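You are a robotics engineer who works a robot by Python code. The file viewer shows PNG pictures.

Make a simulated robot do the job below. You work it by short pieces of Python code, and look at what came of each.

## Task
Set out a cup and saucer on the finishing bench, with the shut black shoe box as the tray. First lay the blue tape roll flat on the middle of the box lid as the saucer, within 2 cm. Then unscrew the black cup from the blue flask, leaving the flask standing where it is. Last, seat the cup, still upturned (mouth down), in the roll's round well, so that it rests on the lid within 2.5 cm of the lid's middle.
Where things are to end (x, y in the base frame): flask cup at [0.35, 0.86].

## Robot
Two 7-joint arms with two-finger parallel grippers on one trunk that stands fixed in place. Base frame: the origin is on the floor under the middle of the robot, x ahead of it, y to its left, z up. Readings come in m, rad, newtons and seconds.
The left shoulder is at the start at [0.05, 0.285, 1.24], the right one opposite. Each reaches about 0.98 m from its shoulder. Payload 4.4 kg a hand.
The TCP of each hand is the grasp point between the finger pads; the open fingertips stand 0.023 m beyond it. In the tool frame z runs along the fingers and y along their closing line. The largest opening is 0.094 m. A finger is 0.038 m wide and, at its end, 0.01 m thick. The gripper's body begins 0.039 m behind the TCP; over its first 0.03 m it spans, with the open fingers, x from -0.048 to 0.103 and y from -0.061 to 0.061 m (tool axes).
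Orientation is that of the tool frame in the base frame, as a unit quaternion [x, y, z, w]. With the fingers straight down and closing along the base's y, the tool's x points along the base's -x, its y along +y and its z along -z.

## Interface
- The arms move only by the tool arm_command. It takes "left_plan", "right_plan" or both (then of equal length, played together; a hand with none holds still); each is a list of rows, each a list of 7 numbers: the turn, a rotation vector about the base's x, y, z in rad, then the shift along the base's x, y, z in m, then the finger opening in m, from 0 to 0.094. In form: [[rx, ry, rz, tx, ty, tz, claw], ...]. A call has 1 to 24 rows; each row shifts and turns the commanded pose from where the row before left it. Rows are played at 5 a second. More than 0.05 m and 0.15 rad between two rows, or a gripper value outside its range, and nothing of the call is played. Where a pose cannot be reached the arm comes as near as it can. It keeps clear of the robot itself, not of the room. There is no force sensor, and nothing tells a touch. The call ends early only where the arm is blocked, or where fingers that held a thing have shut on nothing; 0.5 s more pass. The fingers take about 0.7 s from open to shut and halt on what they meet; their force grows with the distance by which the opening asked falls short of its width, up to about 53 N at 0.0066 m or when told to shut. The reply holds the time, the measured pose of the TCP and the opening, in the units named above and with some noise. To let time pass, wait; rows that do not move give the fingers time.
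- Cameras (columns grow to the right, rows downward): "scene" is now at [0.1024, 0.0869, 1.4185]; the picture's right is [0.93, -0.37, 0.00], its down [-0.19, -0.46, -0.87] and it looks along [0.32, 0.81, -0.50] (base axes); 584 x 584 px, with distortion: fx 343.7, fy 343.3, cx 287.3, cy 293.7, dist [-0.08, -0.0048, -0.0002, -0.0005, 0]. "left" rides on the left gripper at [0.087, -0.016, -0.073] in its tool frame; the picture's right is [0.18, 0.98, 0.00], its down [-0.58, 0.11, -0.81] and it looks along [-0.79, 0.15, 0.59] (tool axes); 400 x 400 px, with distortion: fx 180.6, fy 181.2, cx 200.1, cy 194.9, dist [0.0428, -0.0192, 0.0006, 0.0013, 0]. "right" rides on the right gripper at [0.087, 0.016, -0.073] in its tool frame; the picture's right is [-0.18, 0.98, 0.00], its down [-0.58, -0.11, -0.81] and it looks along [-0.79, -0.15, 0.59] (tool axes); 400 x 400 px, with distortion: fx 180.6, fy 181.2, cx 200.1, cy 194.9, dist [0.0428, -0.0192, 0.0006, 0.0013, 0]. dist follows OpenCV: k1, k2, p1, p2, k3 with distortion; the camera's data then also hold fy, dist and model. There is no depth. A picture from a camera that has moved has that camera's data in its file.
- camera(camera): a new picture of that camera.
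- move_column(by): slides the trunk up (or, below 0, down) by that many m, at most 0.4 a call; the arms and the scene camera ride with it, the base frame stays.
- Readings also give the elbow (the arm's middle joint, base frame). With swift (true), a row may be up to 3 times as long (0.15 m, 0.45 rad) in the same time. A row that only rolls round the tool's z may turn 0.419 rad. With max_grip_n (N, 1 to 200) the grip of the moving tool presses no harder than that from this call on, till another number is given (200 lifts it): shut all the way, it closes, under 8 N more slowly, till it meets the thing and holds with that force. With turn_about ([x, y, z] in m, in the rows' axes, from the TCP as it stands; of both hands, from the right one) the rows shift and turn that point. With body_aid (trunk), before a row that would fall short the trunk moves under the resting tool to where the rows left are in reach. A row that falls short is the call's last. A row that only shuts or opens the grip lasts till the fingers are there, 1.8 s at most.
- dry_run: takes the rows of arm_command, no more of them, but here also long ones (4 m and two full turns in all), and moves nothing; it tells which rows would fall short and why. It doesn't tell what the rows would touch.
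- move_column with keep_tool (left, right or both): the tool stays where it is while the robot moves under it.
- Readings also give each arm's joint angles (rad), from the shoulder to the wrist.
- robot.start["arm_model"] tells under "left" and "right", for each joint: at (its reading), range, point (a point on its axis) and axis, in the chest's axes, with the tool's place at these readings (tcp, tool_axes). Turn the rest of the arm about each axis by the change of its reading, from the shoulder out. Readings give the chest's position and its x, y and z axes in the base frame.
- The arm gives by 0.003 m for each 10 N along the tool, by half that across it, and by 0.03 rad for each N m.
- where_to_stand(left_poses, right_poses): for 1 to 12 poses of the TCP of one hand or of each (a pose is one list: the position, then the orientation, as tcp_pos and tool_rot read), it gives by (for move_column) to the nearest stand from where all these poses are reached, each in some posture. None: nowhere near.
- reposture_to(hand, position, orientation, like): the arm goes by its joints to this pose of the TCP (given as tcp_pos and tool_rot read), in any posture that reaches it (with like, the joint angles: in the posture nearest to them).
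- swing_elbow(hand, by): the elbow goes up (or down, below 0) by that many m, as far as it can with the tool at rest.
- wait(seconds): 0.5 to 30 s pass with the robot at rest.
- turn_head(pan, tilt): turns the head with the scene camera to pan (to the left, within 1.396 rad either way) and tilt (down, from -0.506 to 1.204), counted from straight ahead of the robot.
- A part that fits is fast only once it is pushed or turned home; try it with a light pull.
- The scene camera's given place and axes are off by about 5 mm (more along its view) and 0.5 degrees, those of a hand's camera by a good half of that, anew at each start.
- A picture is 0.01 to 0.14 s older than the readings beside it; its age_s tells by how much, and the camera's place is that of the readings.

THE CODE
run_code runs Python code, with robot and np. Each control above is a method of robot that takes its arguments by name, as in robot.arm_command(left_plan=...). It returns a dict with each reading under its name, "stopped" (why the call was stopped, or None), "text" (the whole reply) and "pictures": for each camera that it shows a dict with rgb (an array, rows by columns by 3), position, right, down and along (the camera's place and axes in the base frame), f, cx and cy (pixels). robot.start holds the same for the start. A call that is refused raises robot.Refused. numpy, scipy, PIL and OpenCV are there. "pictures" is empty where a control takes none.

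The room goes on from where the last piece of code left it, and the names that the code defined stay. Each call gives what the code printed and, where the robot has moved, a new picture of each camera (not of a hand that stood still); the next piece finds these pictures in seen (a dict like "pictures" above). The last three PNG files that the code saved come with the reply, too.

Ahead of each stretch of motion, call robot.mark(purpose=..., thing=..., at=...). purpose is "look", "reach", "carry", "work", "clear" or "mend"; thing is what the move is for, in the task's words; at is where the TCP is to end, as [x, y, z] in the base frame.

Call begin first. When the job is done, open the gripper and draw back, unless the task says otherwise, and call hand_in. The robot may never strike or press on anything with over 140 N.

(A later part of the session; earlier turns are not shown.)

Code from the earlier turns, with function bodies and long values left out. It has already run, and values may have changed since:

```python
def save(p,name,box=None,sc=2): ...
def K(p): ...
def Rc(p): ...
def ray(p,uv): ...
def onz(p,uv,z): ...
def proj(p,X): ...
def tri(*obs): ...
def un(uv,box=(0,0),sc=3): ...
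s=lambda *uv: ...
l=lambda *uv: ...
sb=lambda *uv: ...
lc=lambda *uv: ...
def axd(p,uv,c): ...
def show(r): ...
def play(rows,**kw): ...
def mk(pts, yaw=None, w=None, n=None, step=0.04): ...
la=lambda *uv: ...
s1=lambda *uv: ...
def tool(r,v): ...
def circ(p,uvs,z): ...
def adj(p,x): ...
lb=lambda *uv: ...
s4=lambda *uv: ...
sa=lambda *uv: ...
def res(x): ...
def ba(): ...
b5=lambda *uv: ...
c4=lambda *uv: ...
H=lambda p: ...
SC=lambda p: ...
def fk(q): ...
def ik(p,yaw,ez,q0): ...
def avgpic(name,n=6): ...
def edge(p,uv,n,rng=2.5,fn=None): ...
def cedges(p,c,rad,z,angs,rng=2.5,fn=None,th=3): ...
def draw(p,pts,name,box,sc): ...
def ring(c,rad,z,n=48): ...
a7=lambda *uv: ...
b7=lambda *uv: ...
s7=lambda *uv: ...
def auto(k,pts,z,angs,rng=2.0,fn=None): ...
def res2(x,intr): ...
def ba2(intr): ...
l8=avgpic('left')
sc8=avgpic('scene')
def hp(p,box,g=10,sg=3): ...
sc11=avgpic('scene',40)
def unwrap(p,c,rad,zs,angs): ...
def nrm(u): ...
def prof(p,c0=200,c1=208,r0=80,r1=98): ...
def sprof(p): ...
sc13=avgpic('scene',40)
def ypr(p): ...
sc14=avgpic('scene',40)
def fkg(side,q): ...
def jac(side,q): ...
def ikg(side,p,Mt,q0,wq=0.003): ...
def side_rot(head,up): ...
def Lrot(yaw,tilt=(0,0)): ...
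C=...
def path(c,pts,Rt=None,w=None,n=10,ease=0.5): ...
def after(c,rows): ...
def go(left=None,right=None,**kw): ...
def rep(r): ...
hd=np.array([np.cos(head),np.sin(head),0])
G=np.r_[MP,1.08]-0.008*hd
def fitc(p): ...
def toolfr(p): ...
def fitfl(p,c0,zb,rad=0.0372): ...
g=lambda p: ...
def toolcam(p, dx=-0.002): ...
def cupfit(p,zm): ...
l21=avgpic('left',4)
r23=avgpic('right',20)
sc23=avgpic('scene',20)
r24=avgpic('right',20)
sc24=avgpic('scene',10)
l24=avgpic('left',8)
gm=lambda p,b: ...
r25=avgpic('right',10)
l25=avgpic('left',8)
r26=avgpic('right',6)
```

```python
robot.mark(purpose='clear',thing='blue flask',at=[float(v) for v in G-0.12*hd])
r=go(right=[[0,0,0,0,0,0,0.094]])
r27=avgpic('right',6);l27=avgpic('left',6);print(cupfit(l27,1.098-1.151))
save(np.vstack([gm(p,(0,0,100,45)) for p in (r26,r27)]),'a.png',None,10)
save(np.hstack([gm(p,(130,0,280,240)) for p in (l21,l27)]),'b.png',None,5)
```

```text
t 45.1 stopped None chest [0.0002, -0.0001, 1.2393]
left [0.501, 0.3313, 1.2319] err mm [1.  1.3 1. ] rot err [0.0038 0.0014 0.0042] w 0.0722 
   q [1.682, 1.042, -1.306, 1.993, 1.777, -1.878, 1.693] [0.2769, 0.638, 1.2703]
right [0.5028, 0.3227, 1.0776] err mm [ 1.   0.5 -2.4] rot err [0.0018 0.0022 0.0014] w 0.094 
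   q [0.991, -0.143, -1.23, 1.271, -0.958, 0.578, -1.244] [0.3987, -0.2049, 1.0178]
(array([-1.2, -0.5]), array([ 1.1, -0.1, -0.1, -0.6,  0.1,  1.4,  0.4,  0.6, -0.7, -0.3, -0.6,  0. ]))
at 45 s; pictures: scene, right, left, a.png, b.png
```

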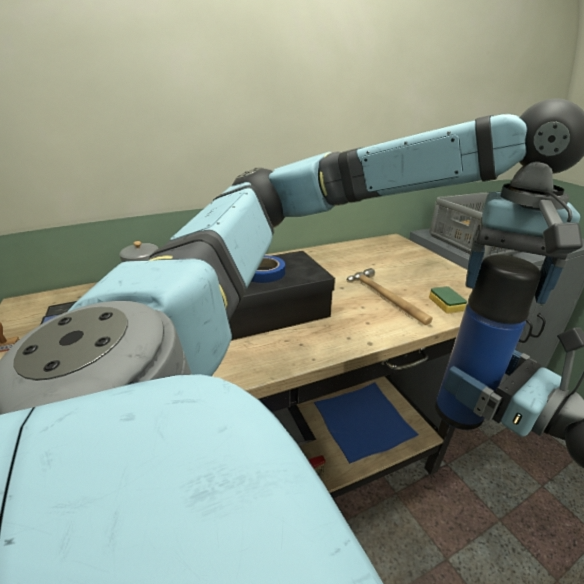

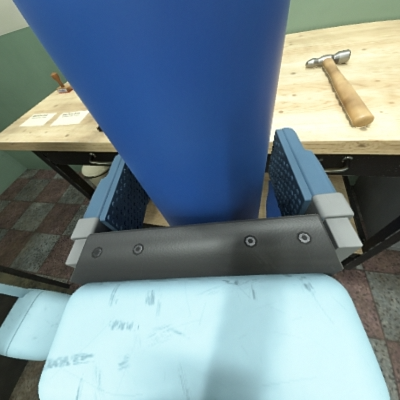

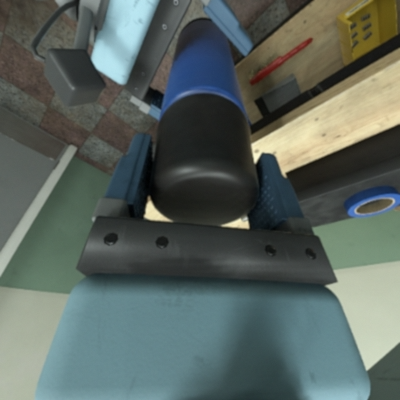

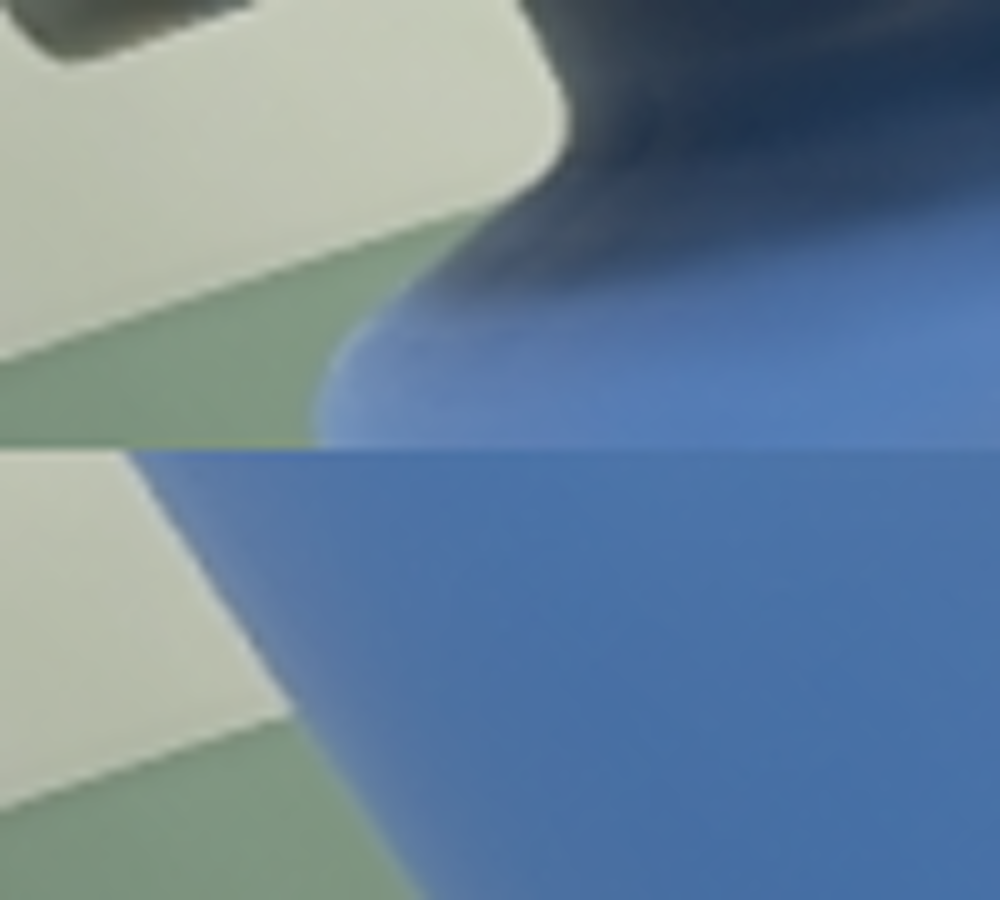

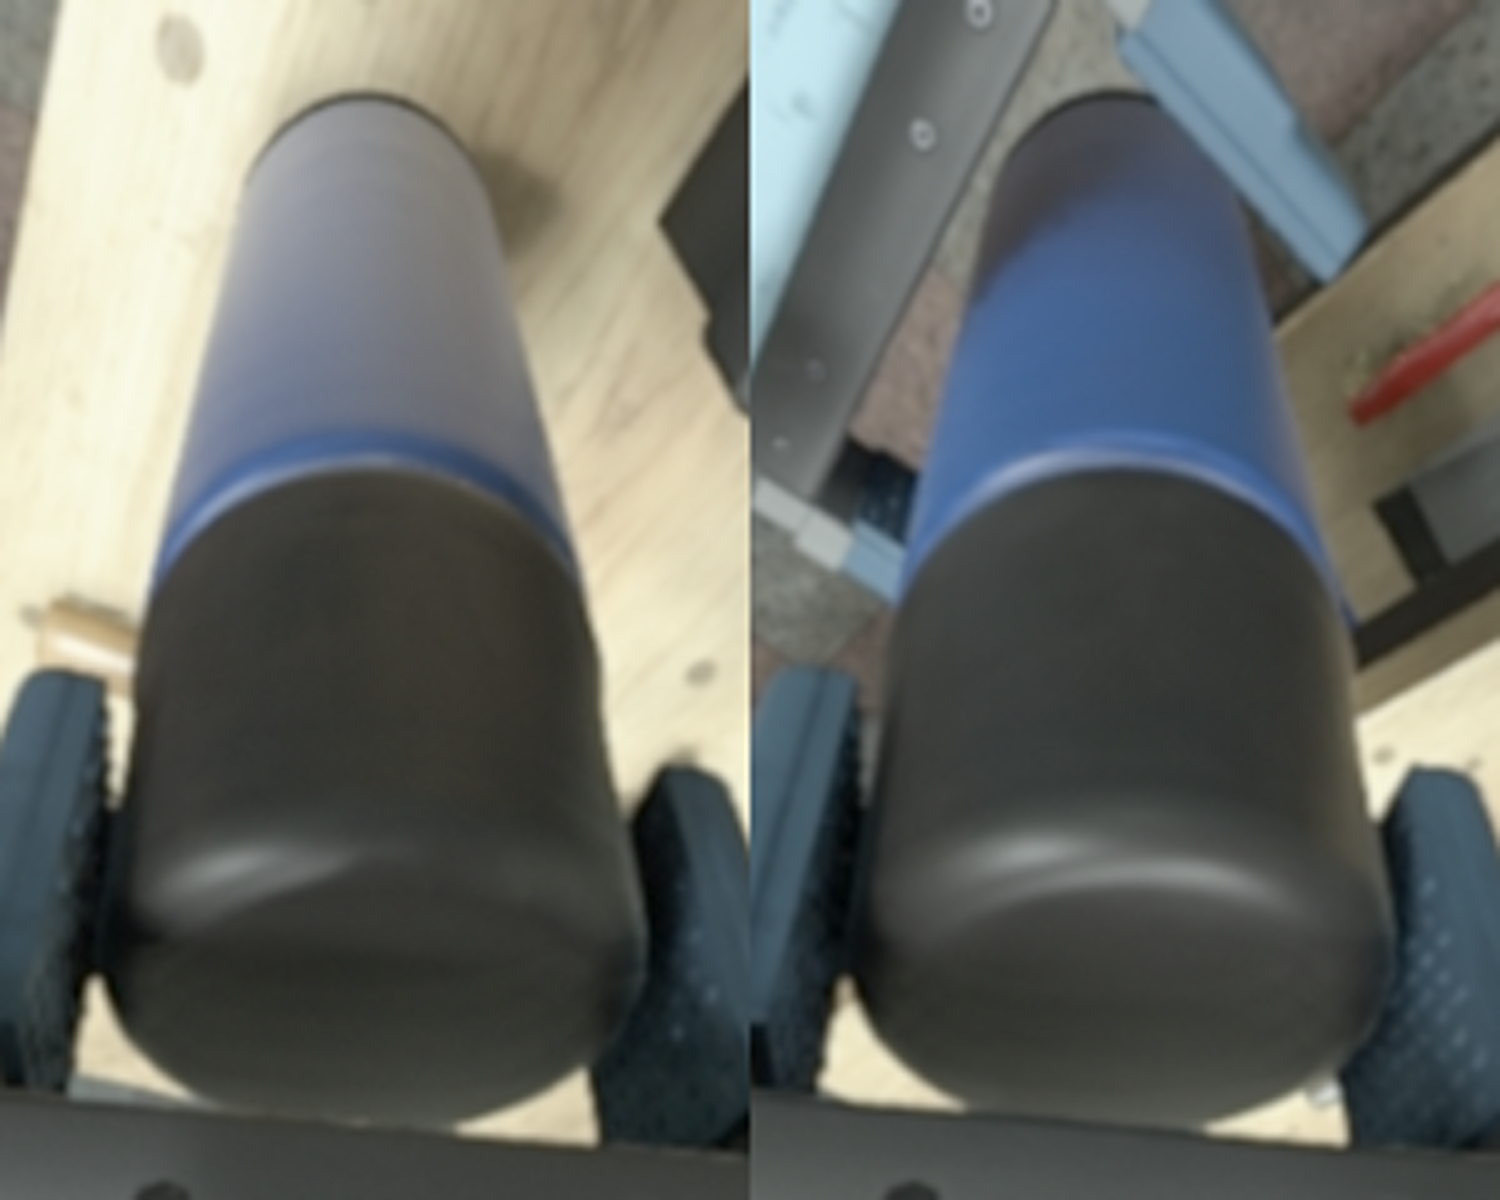

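```python
Lrows=path(C['left'],[[0.475,0.44,1.23],[0.545,0.68,1.235],[0.547,0.695,1.23],[0.547,0.695,1.165]],Lrot(-1.55),n=20)+[[0,0,0,0,0,-0.008,0],[0,0,0,0,0,-0.005,0]]
Rrows=path(C['right'],[G-0.12*hd],n=5)+[[0,0,0,0,0,0,0.094]]*17
print((C['left']['p']+np.cumsum(np.array(Lrows)[:,3:6],0))[[0,1,2,3,10,14,17,19,21]].round(3),np.abs(np.array(Lrows)[:,2]).max())
d=robot.dry_run(left_plan=Lrows,right_plan=Rrows);print(d['text'])
if d['text'].startswith('every'):
    robot.mark(purpose='carry',thing='blue flask',at=[0.547,0.695,1.152])
    r=go(Lrows,Rrows)
    l28=avgpic('left',6);sc28=avgpic('scene',30);r28=avgpic('right',4);print(cupfit(l28,1.098-1.151))
    save(np.hstack([gm(p,(330,190,410,345)) for p in (sc8,sc28)]),'a.png',None,7)
```

```text
[[0.498 0.341 1.231]
 [0.496 0.356 1.231]
 [0.495 0.373 1.231]
 [0.495 0.392 1.231]
 [0.516 0.557 1.23 ]
 [0.536 0.65  1.222]
 [0.546 0.693 1.191]
 [0.547 0.695 1.165]
 [0.547 0.695 1.152]] 0.14034375000000016
every row is in reach
t 49.9 stopped None chest [0.0001, 0.0003, 1.2398]
left [0.5466, 0.6951, 1.1521] err mm [-0.4  0.1  0.1] rot err [-0.0014  0.0014  0.0047] w 0.0722 
   q [1.511, 1.368, -1.316, 1.417, 1.529, -1.765, -1.501] [0.1531, 0.6937, 1.2393]
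right [0.5278, 0.2065, 1.0779] err mm [-1.3  1.2 -2.1] rot err [0.0049 0.0016 0.0023] w 0.094 
   q [0.963, 0.103, -1.173, 1.475, -0.927, 0.653, -1.223] [0.3986, -0.3124, 1.0061]
(array([-1.4, -1. ]), array([ 0.2, -0.3, -0.1,  1.9, -0.6,  1. ,  0. ,  0.2,  0. , -0.9,  0.2, -0.9]))
at 50 s; pictures: scene, right, left, a.png
```

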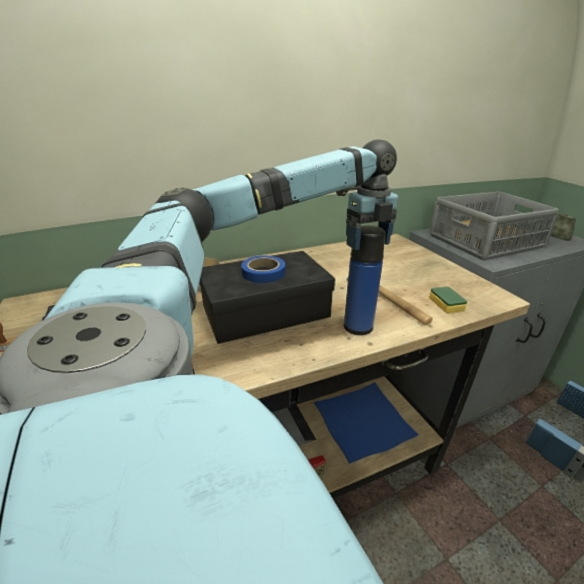

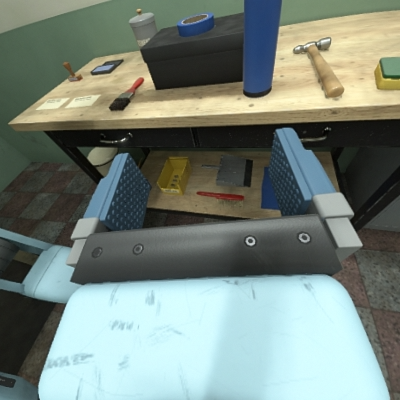

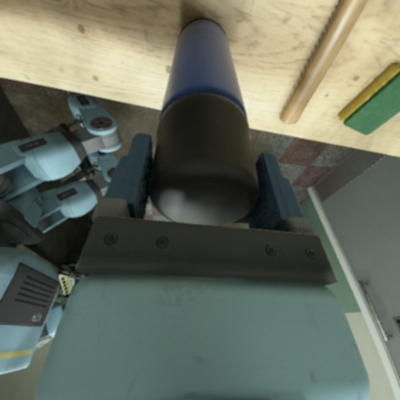

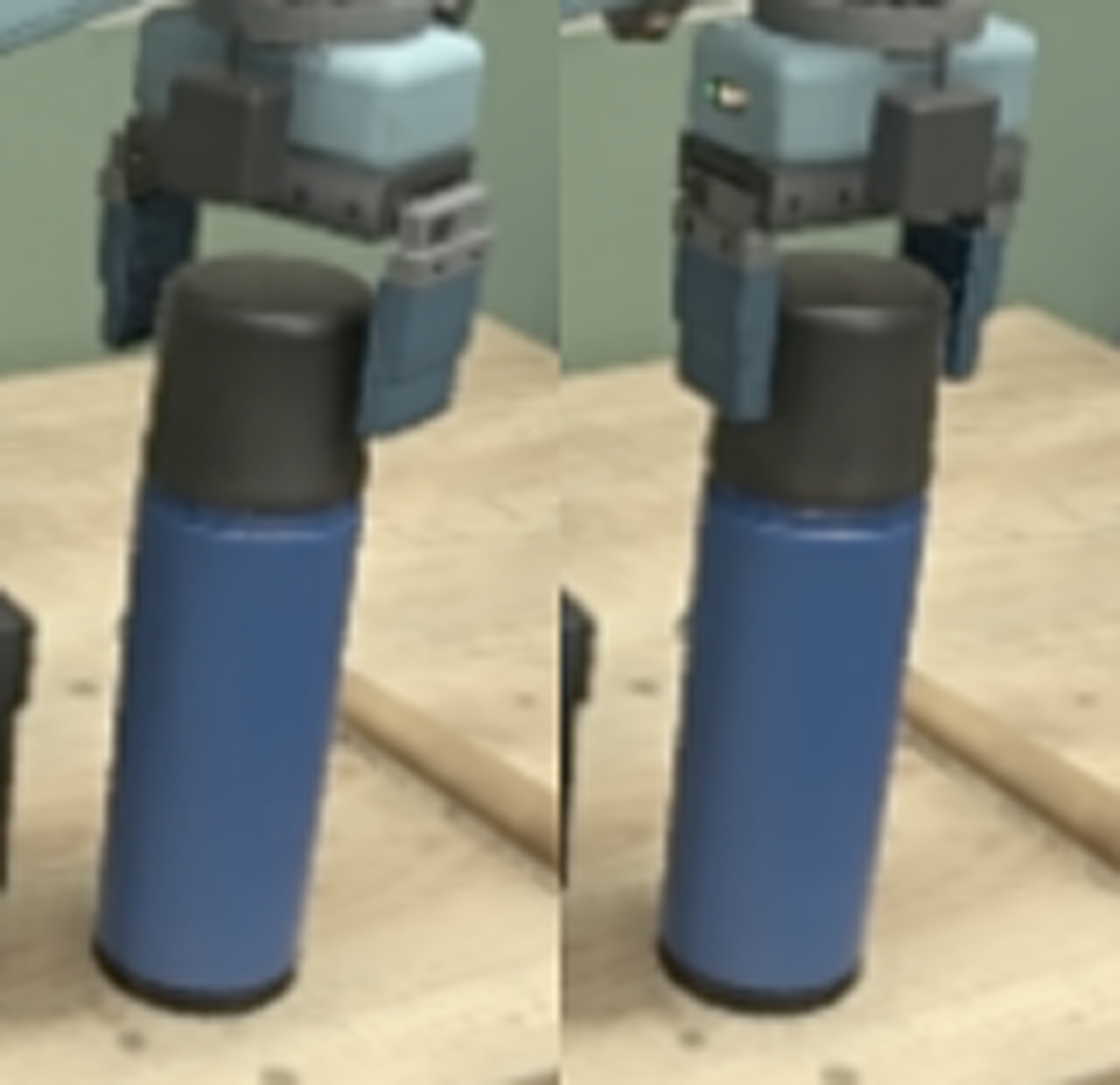

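```python
robot.mark(purpose='work',thing='black cup',at=[0.547,0.695,1.156])
r=go([[0,0,0,0.0005,0.0005,-0.009,0]]+[[0,0,0.2,0,0,0,0]]+[[0,0,0.3,0,0,0,0]]*6)
l29=avgpic('left',6);sc29=avgpic('scene',30);r29=avgpic('right',6)
sprof(sc11);sprof(sc13);sprof(sc28);sprof(sc29)
save(np.hstack([hp(p,(340,255,390,340),30,1.5).mean(-1) for p in (sc13,sc28,sc29)]),'c.png',None,10)
save(np.hstack([gm(p,(340,220,395,290)) for p in (sc14,sc29)]),'a.png',None,12)
```

```text
t 52.0 stopped None chest [-0.0003, -0.0014, 1.2429]
left [0.5465, 0.6946, 1.1517] err mm [-1.  -0.9  8.7] rot err [-0.0019 -0.0004 -0.0003] w 0.0722 
   q [1.492, 1.367, -1.299, 1.415, 1.527, -1.763, 0.492] [0.1543, 0.6931, 1.2371]
right [0.526, 0.2038, 1.0806] err mm [-3.1 -1.5  0.6] rot err [0.004  0.0005 0.0014] w 0.094 
   q [0.962, 0.103, -1.173, 1.473, -0.927, 0.653, -1.227] [0.3983, -0.3101, 1.0054]
rim B-R [-5. -5. -5. -4.  1. 13. 28. 39. 47. 54. 58. 59. 59.] R [37. 39. 39. 35. 30. 29. 36. 38. 60. 43. 34. 32. 32.] base [ 49.  51.  53.  36.  30.  27.  47. 129. 189. 204.]
rim B-R [-4. -5. -4. -3.  3. 13. 25. 38. 48. 53. 53. 52. 52.] R [28. 29. 29. 26. 23. 21. 19. 28. 63. 38. 30. 30. 30.] base [ 50.  52.  50.  33.  31.  30.  67. 151. 193. 200.]
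rim B-R [-6. -6. -2.  8. 22. 34. 45. 54. 57. 57. 56. 56. 56.] R [38. 36. 31. 35. 47. 33. 43. 74. 42. 33. 33. 34. 34.] base [ 51.  51.  32.  26.  24.  49. 135. 188. 202. 207.]
rim B-R [-6. -6. -5. -1.  8. 20. 31. 39. 47. 53. 55. 55. 54.] R [36. 35. 32. 27. 30. 45. 29. 34. 65. 41. 33. 32. 32.] base [ 48.  49.  50.  29.  24.  22.  53. 139. 185. 191.]
at 52 s; pictures: scene, right, left, c.png, a.png
```

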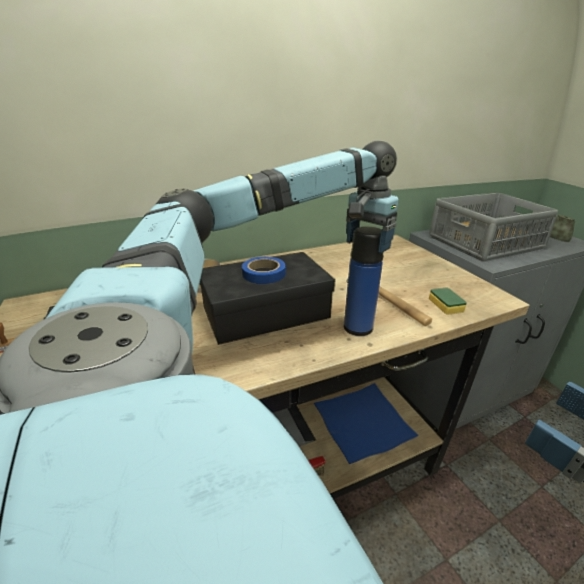

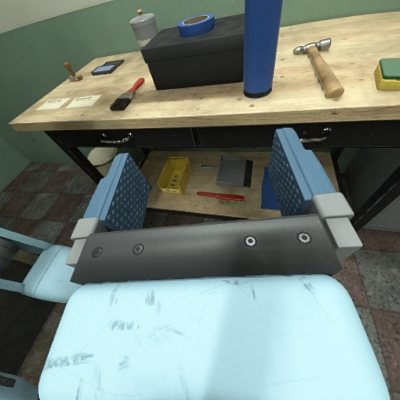

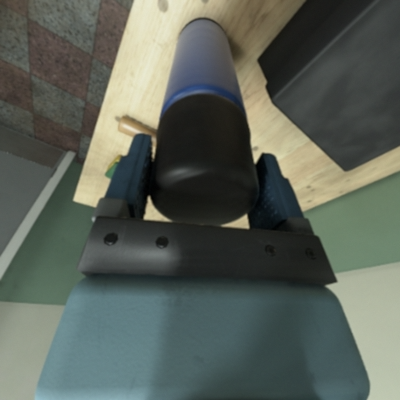

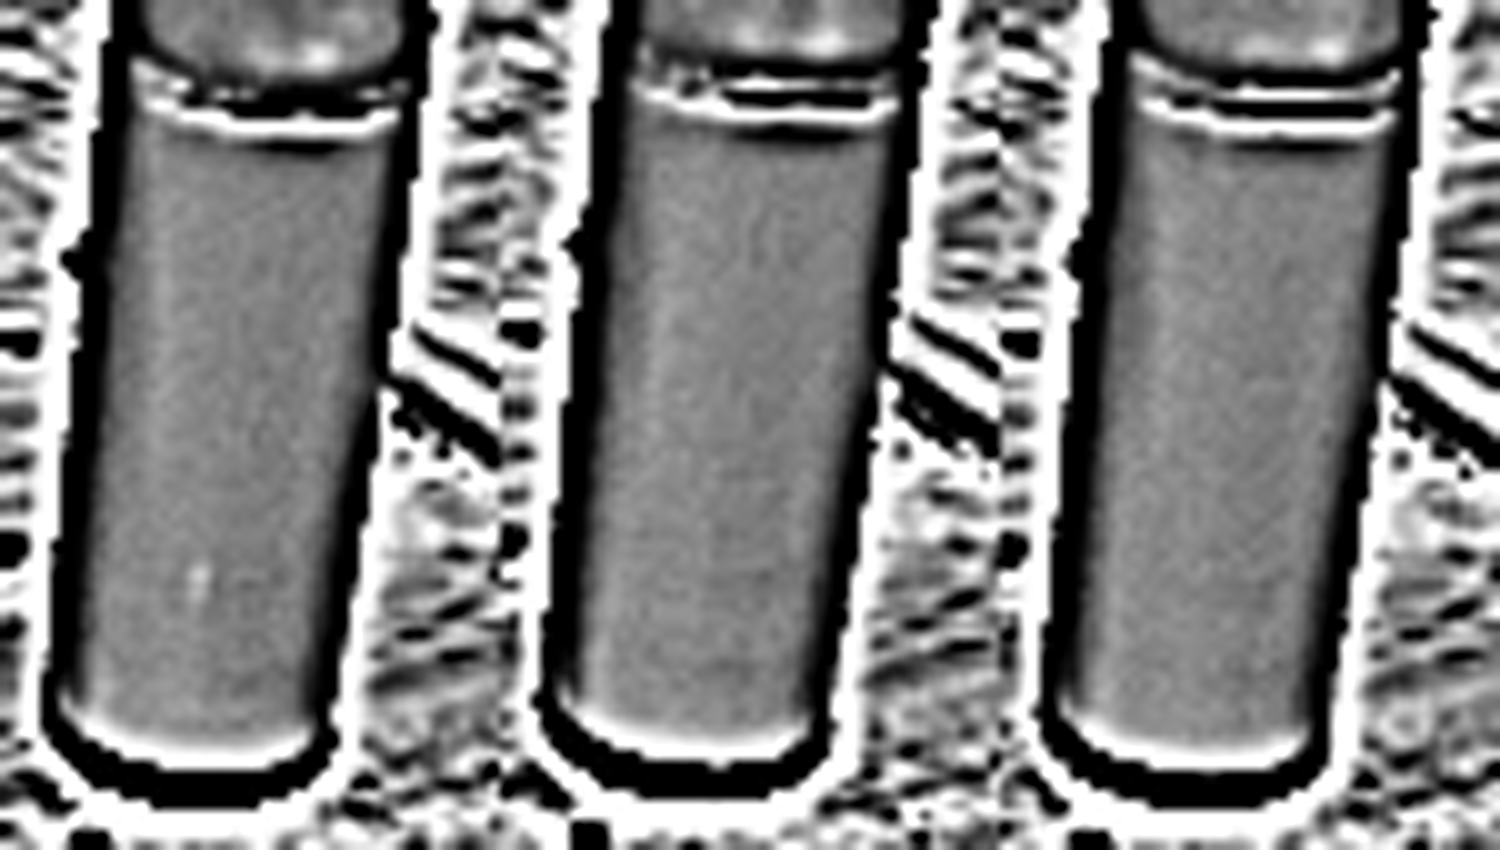

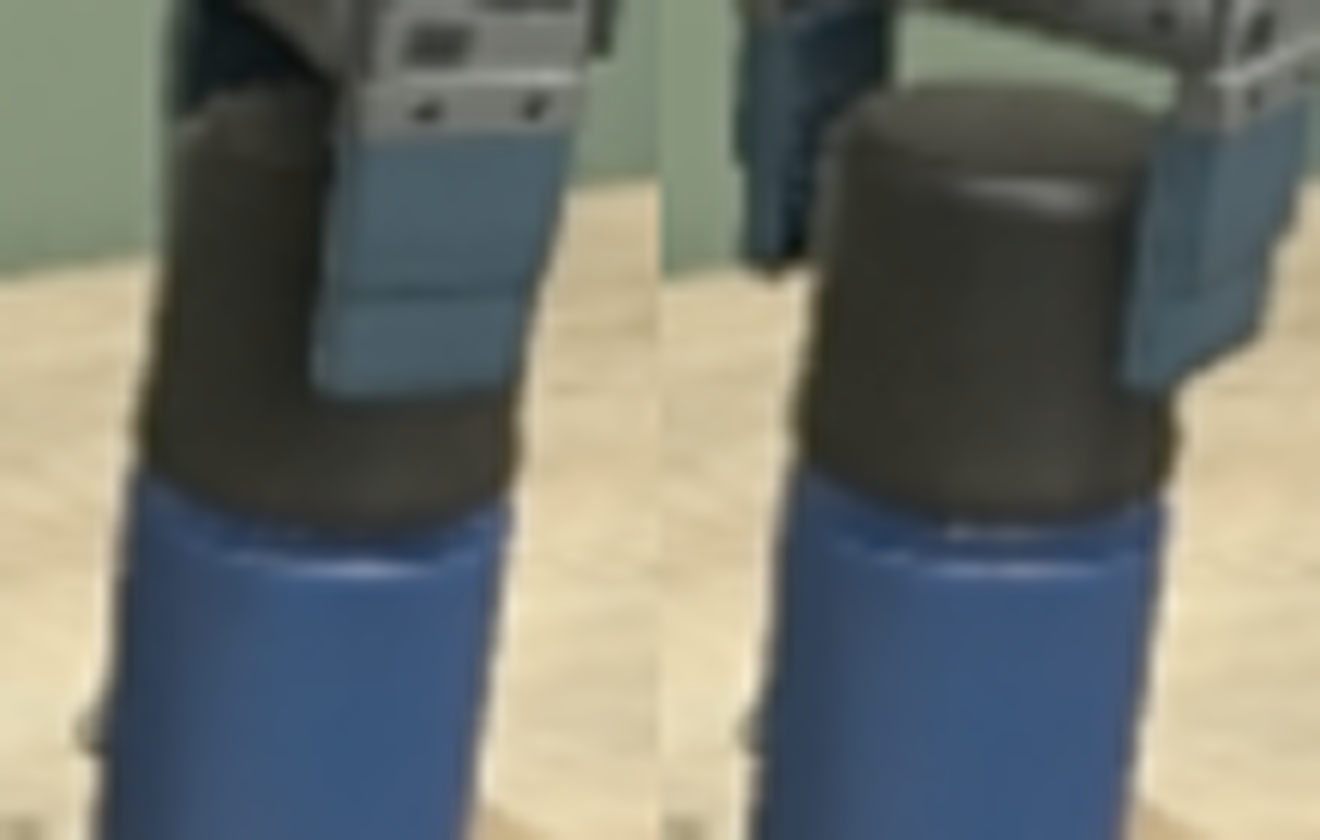

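```python
try:
    r=go([[0,0,0.3,0,0,0.0008,0]]*8)
except robot.Refused as e:
    print(e);r=go([[0,0,0.1,0,0,0.005,0]]+[[0,0,0.2875,0,0,0,0]]*8)
sc30=avgpic('scene',20);l30=avgpic('left',4);sprof(sc30)
if r['stopped'] is None:
    r=go([[0,0,0,-0.0005,-0.0003,0.006,0],[0,0,0,0,0,0.007,0]])
sc31=avgpic('scene',10);l31=avgpic('left',4);sprof(sc31)
save(np.hstack([gm(p,(335,205,400,345)) for p in (sc28,sc30,sc31)]),'a.png',None,8)
```

```text
t 54.0 stopped None chest [-0.0003, -0.0008, 1.2402]
left [0.5466, 0.6966, 1.1537] err mm [-0.9  1.1  4.3] rot err [ 0.002  -0.0003 -0.0015] w 0.0722 
   q [1.497, 1.363, -1.297, 1.408, 1.52, -1.768, 2.889] [0.1576, 0.6933, 1.2397]
right [0.5276, 0.2042, 1.0798] err mm [-1.5 -1.1 -0.2] rot err [0.0029 0.0013 0.0003] w 0.094 
   q [0.965, 0.103, -1.175, 1.475, -0.922, 0.651, -1.227] [0.398, -0.3098, 1.0075]
rim B-R [-6. -5. -1.  8. 21. 33. 40. 45. 51. 56. 56. 56. 56.] R [34. 31. 26. 26. 34. 33. 35. 53. 39. 32. 31. 31. 32.] base [ 50.  50.  32.  30.  29.  55. 138. 181. 191. 198.]
t 54.7 stopped None chest [-0.0007, 0.0007, 1.2398]
left [0.5474, 0.6963, 1.1645] err mm [0.4 1.1 2.1] rot err [-0.     -0.     -0.0015] w 0.0722 
   q [1.508, 1.36, -1.286, 1.407, 1.52, -1.791, 2.889] [0.1584, 0.6934, 1.2367]
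right [0.5287, 0.206, 1.0796] err mm [-0.4  0.7 -0.4] rot err [0.0029 0.0013 0.0003] w 0.094 
   q [0.965, 0.103, -1.175, 1.475, -0.922, 0.651, -1.225] [0.398, -0.3098, 1.0075]
rim B-R [22. 32. 39. 47. 55. 59. 59. 58. 58. 58. 58. 58. 58.] R [24. 32. 31. 42. 46. 32. 30. 30. 30. 31. 31. 31. 31.] base [ 33.  34.  43.  84. 104. 121. 142. 183. 203. 208.]
at 55 s; pictures: scene, right, left, a.png
```

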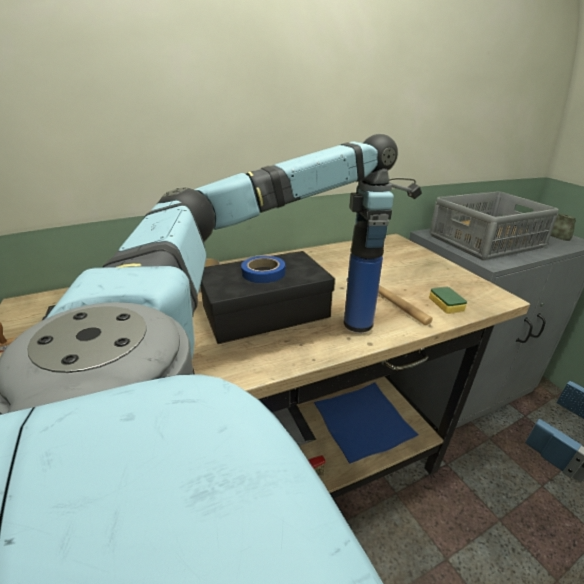

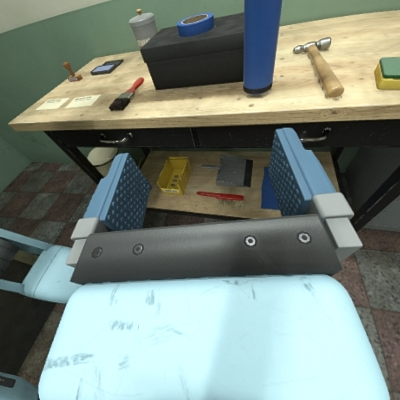

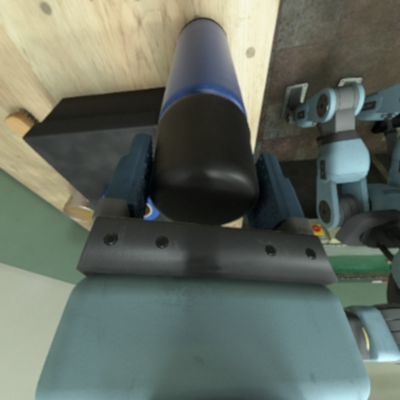

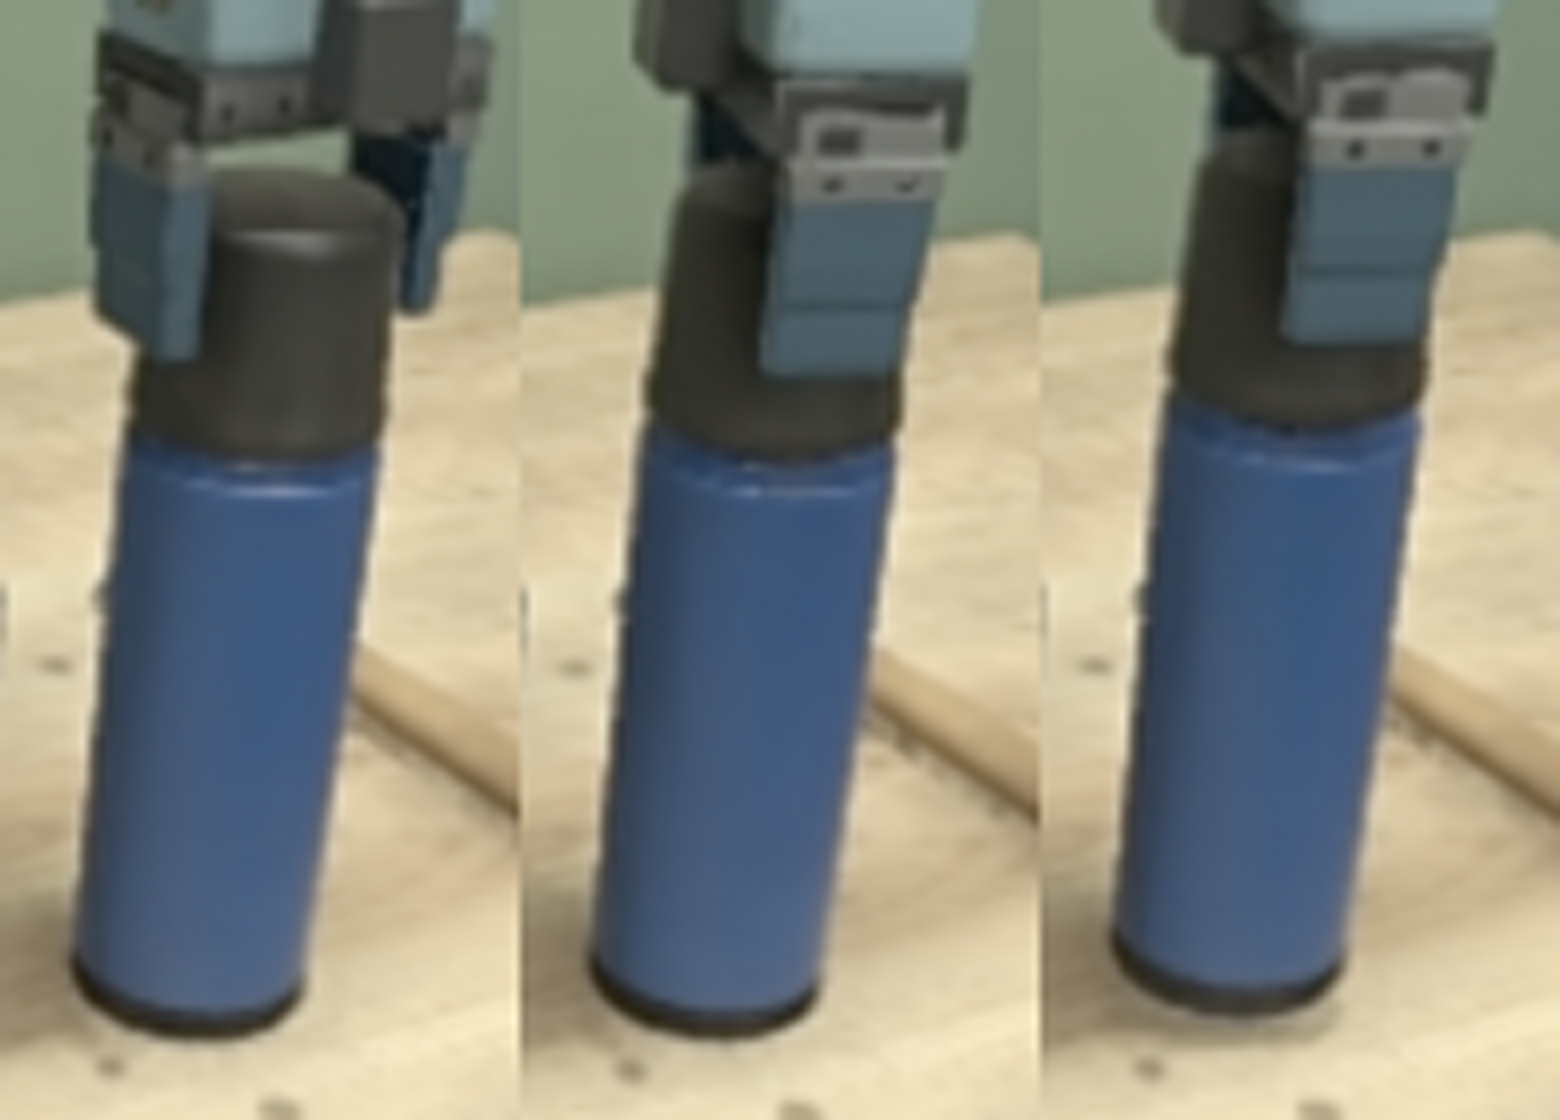

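```python
r=go([[0,0,0,0,0,-0.006,0],[0,0,0,0,0,-0.0035,0],[0,0,0,0,0,0,0.094]])
if r['stopped'] is None and r['left_gripper_width']>0.088:
    r=go([[0,0,-0.25,0,0,0.0002,0.094]]+[[0,0,-0.395,0,0,0.0002,0.094]]*13+[[0,0,-0.25,0,0,0.0002,0.094]])
l32=avgpic('left',6);sc32=avgpic('scene',10);print(cupfit(l32,-0.055),cupfit(l8,-0.056),C['left']['p']);sprof(sc8);sprof(sc32)
save(np.hstack([gm(p,(130,0,280,240)) for p in (l8,l32)]),'b.png',None,5)
```

```text
t 55.8 stopped None chest [-0.0005, 0.0008, 1.2399]
left [0.5479, 0.6954, 1.1524] err mm [ 0.9  0.2 -0.5] rot err [-0.0003 -0.002   0.0047] w 0.0942 
   q [1.491, 1.365, -1.29, 1.415, 1.522, -1.768, 2.896] [0.1537, 0.6942, 1.2377]
right [0.5288, 0.2061, 1.0791] err mm [-0.3  0.8 -0.9] rot err [ 0.0037  0.0024 -0.0006] w 0.094 
   q [0.963, 0.103, -1.175, 1.475, -0.923, 0.651, -1.227] [0.398, -0.3098, 1.0075]
t 59.2 stopped None chest [-0.0008, 0.0007, 1.24]
left [0.5455, 0.6959, 1.1565] err mm [-1.5  0.7  0.6] rot err [ 0.0016  0.0023 -0.0006] w 0.0942 
   q [1.531, 1.368, -1.332, 1.414, 1.531, -1.768, -2.744] [0.152, 0.6926, 1.2416]
right [0.5285, 0.2061, 1.0794] err mm [-0.6  0.8 -0.6] rot err [0.0049 0.0016 0.0023] w 0.094 
   q [0.969, 0.105, -1.182, 1.475, -0.913, 0.648, -1.232] [0.3996, -0.3115, 1.0121]
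(array([-3., -0.]), array([ 0.5,  0.6, -0.1, -0.1, -0. , -0. ,  0.2,  0.1, -0.1, -0.4, -0.2,  0. ])) (array([-0.2, -1.2]), array([ 0.4,  0.7, -0.1,  0.1,  0.2, -0. ,  0.1, -0.1, -0.6, -0.3, -0.2, -0. ])) [0.547  0.6952 1.1559]
rim B-R [-6. -6. -4.  2. 16. 32. 42. 48. 53. 56. 56. 55. 55.] R [42. 41. 36. 30. 30. 39. 42. 62. 43. 35. 34. 34. 34.] base [ 50.  51.  33.  26.  23.  45. 125. 178. 191. 193.]
rim B-R [-6. -4.  2. 15. 30. 43. 52. 59. 61. 60. 59. 58. 58.] R [38. 33. 26. 29. 49. 32. 41. 75. 40. 31. 32. 32. 33.] base [ 49.  47.  28.  28.  27.  57. 143. 185. 191. 193.]
at 59 s; pictures: scene, right, left, b.png
```

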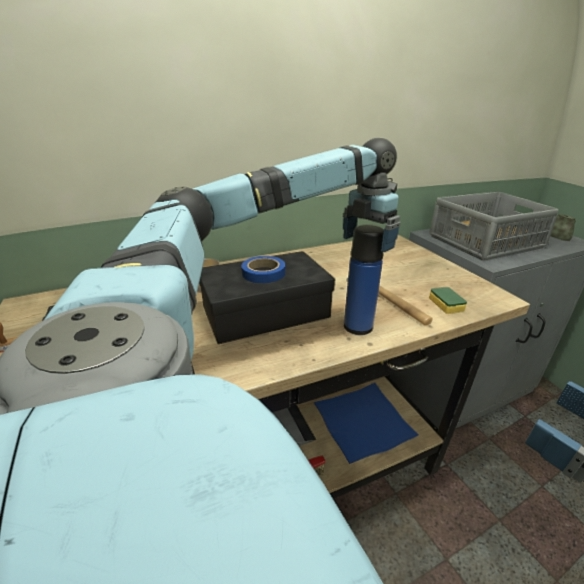

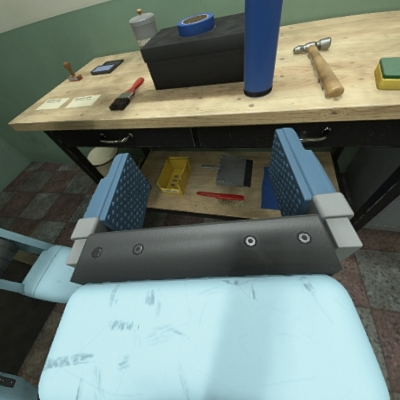

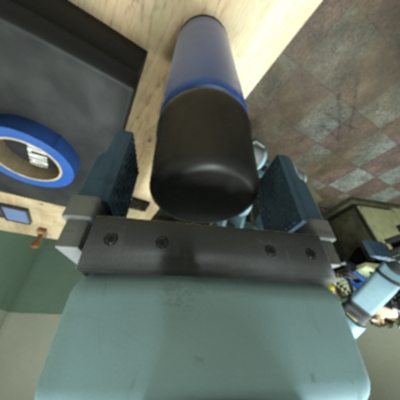

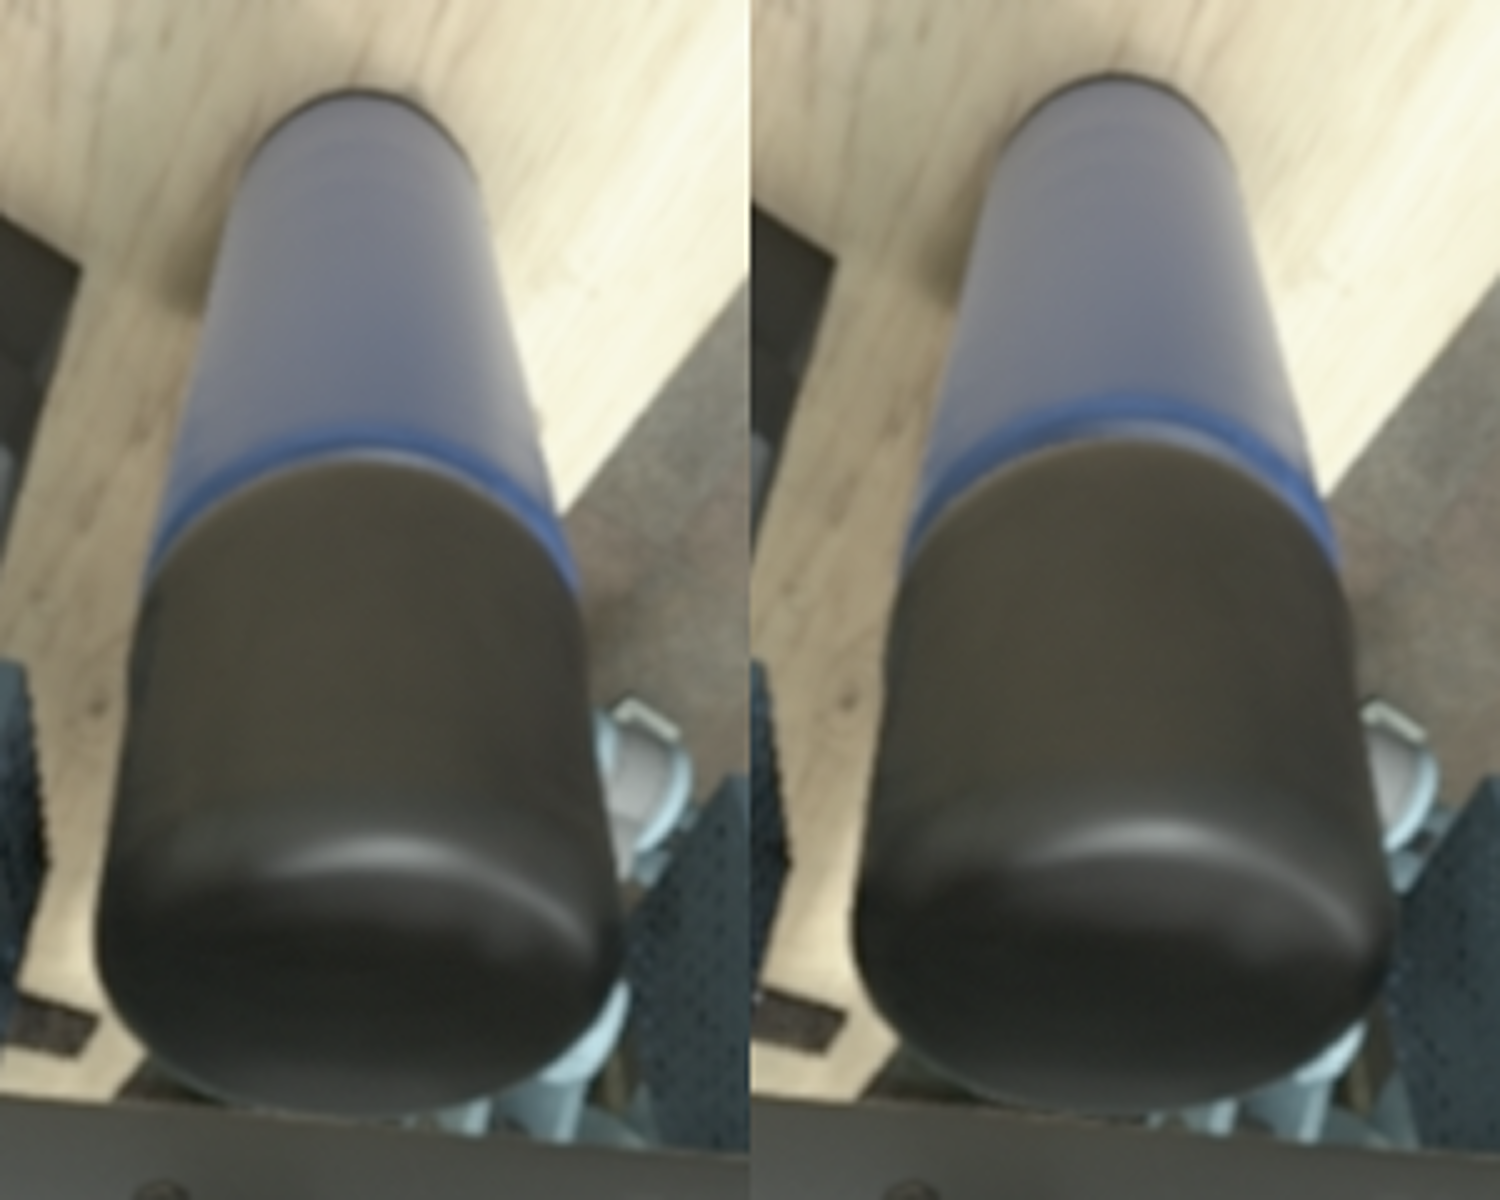

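```python
r=go([[0,0,0,0.0024,0.0009,0,0.084],[0,0,0,0,0,0,0.0]])
l33=avgpic('left',4);cf=cupfit(l33,-0.055);print(cf)
if 0.069<r['left_gripper_width']<0.076 and abs(cf[0][0])<2.2:
    r=go([[0,0,0.0,0,0,-0.007,0],[0,0,0.2,0,0,0,0]]+[[0,0,0.35,0,0,0.0003,0]]*10)
    l34=avgpic('left',4);sc34=avgpic('scene',20);sprof(sc34);print(cupfit(l34,-0.055))
    save(np.hstack([gm(p,(335,205,400,345)) for p in (sc8,sc32,sc34)]),'a.png',None,8)
```

```text
t 60.3 stopped None chest [-0.0008, 0.0006, 1.24]
left [0.5485, 0.6971, 1.1557] err mm [-0.9  1.  -0.2] rot err [0.0016 0.0023 0.0013] w 0.072 
   q [1.529, 1.363, -1.33, 1.405, 1.529, -1.768, -2.747] [0.1563, 0.6915, 1.2431]
right [0.5285, 0.2059, 1.0793] err mm [-0.6  0.6 -0.7] rot err [ 0.0049  0.0016 -0.0017] w 0.094 
   q [0.969, 0.105, -1.182, 1.473, -0.913, 0.648, -1.232] [0.4021, -0.3133, 1.0088]
(array([-0.8,  0.1]), array([ 0.5,  0.7, -0.1,  0. , -0. , -0. ,  0.2, -0.2, -0.2, -0.5, -0.2,  0.2]))
t 63.1 stopped None chest [-0.0008, -0.0013, 1.2397]
left [0.5475, 0.6967, 1.1582] err mm [-1.9  0.6  6.3] rot err [ 0.0018  0.0054 -0.002 ] w 0.072 
   q [1.515, 1.358, -1.311, 1.401, 1.524, -1.775, 0.949] [0.1573, 0.6893, 1.2421]
right [0.5283, 0.2046, 1.0796] err mm [-0.8 -0.7 -0.4] rot err [ 0.0031 -0.0007 -0.0017] w 0.094 
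   q [0.967, 0.105, -1.18, 1.475, -0.916, 0.648, -1.23] [0.4008, -0.3122, 1.0096]
rim B-R [-6. -4.  3. 14. 30. 43. 51. 55. 59. 61. 60. 60. 60.] R [34. 30. 21. 17. 35. 39. 40. 58. 38. 32. 31. 31. 31.] base [ 49.  50.  32.  29.  29.  52. 133. 182. 198. 203.]
(array([-1.3,  0. ]), array([ 0.6,  0.6,  0.1,  0.2, -0.2, -0.2, -0.1,  1.4, -0.2, -0.6, -0. , -0.6]))
at 63 s; pictures: scene, right, left, a.png
```

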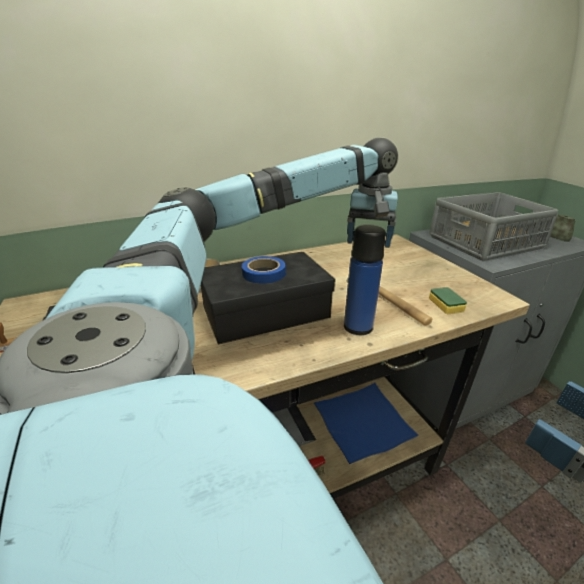

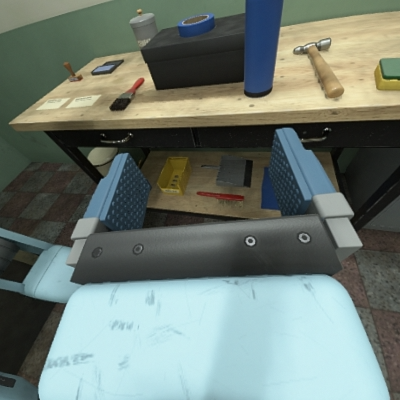

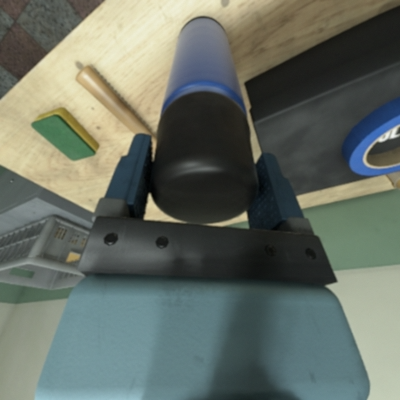

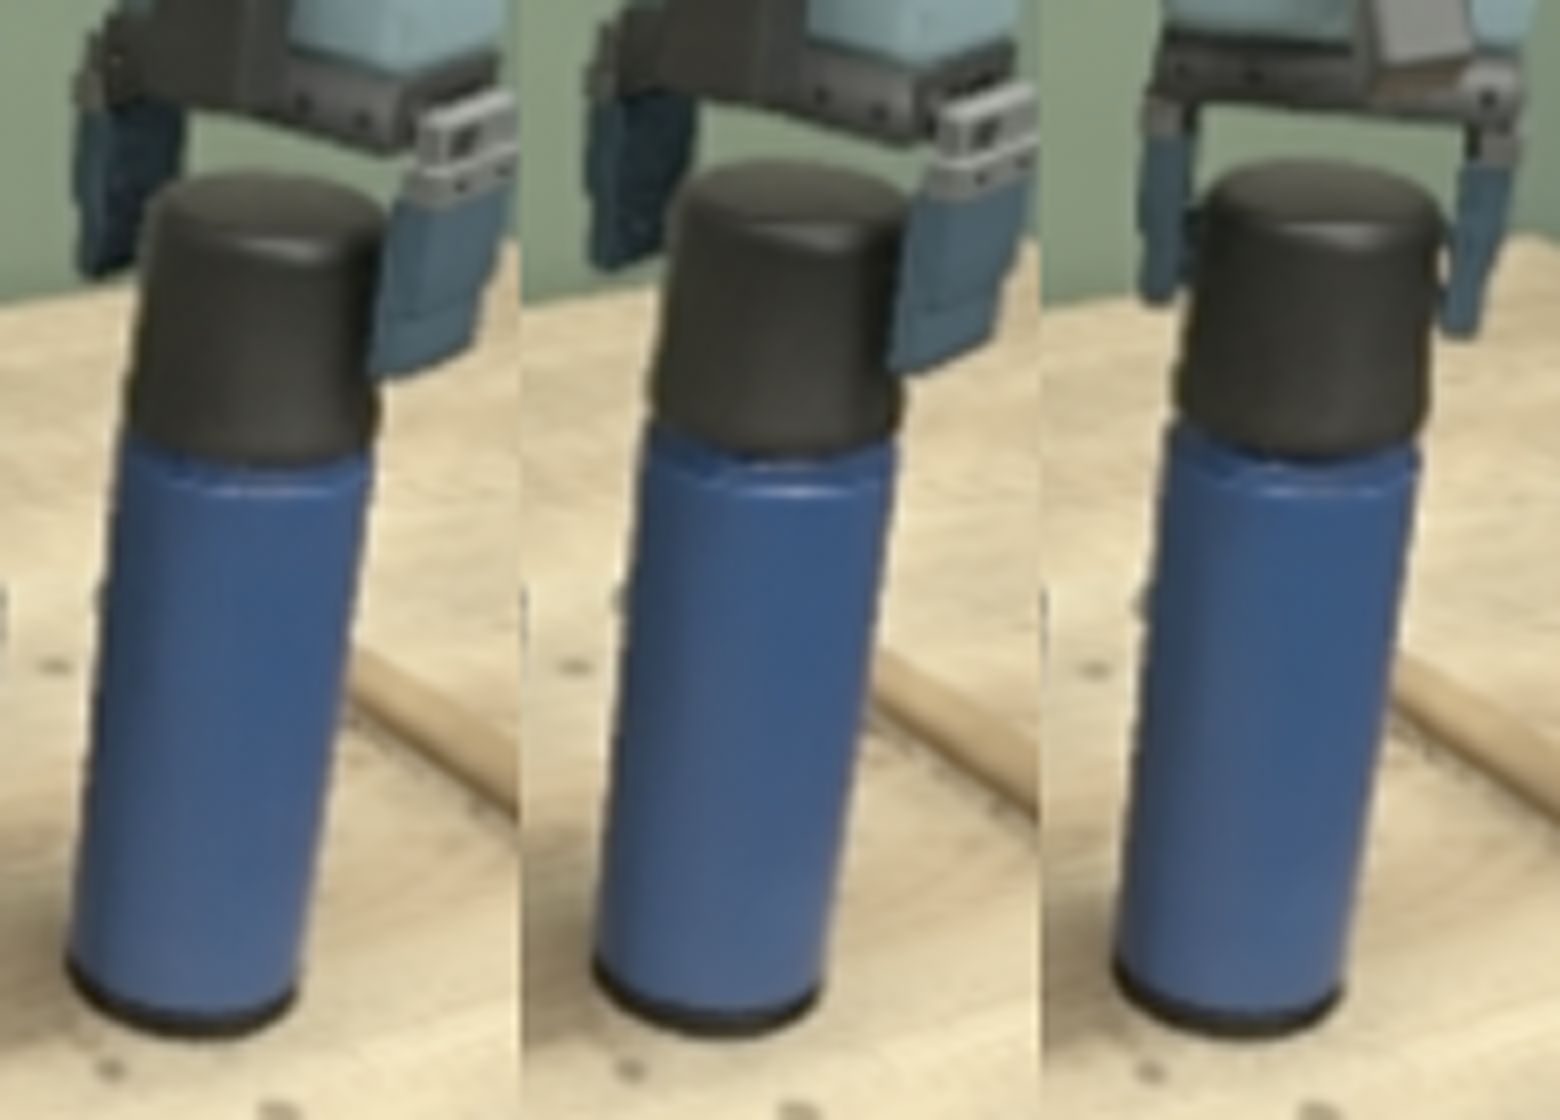

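```python
r=go([[0,0,0.35,0,0,0.0004,0]]*5+[[0,0,0.2,0,0,0.0004,0]])
sc35=avgpic('scene',10);sprof(sc35)
if r['stopped'] is None:
    r=go([[0,0,0,-0.001,0,0.007,0],[0,0,0,0,0,0.007,0]])
sc36=avgpic('scene',6);l36=avgpic('left',4);print(C['left']['p'])
save(np.hstack([gm(p,(335,205,400,345)) for p in (sc8,sc35,sc36)]),'a.png',None,8)
```

```text
t 64.8 stopped None chest [-0.0004, -0.0009, 1.2395]
left [0.5477, 0.6967, 1.1581] err mm [-1.7  0.6  3.8] rot err [ 0.0003  0.002  -0.0004] w 0.072 
   q [1.511, 1.36, -1.306, 1.403, 1.524, -1.775, 2.902] [0.1576, 0.6919, 1.2365]
right [0.5287, 0.2049, 1.0793] err mm [-0.4 -0.4 -0.7] rot err [ 0.0031 -0.0007  0.0023] w 0.094 
   q [0.969, 0.105, -1.18, 1.475, -0.916, 0.648, -1.23] [0.4008, -0.3122, 1.0096]
rim B-R [-4. -3.  4. 15. 29. 42. 49. 53. 57. 58. 58. 57. 57.] R [29. 26. 18. 19. 41. 38. 40. 59. 38. 31. 30. 30. 31.] base [ 49.  50.  31.  28.  28.  52. 133. 179. 190. 197.]
t 65.7 stopped None chest [0.0001, -0.0005, 1.2402]
left [0.5475, 0.697, 1.1684] err mm [-0.9  0.9  0.1] rot err [ 0.002  -0.0003  0.0038] w 0.072 
   q [1.524, 1.354, -1.292, 1.4, 1.52, -1.799, 2.904] [0.1592, 0.6913, 1.2426]
right [0.5296, 0.2058, 1.0793] err mm [ 0.5  0.5 -0.7] rot err [ 0.0029  0.0013 -0.0037] w 0.094 
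   q [0.969, 0.105, -1.18, 1.475, -0.916, 0.648, -1.23] [0.4008, -0.3122, 1.0096]
[0.5484 0.6961 1.1683]
at 66 s; pictures: scene, right, left, a.png
```

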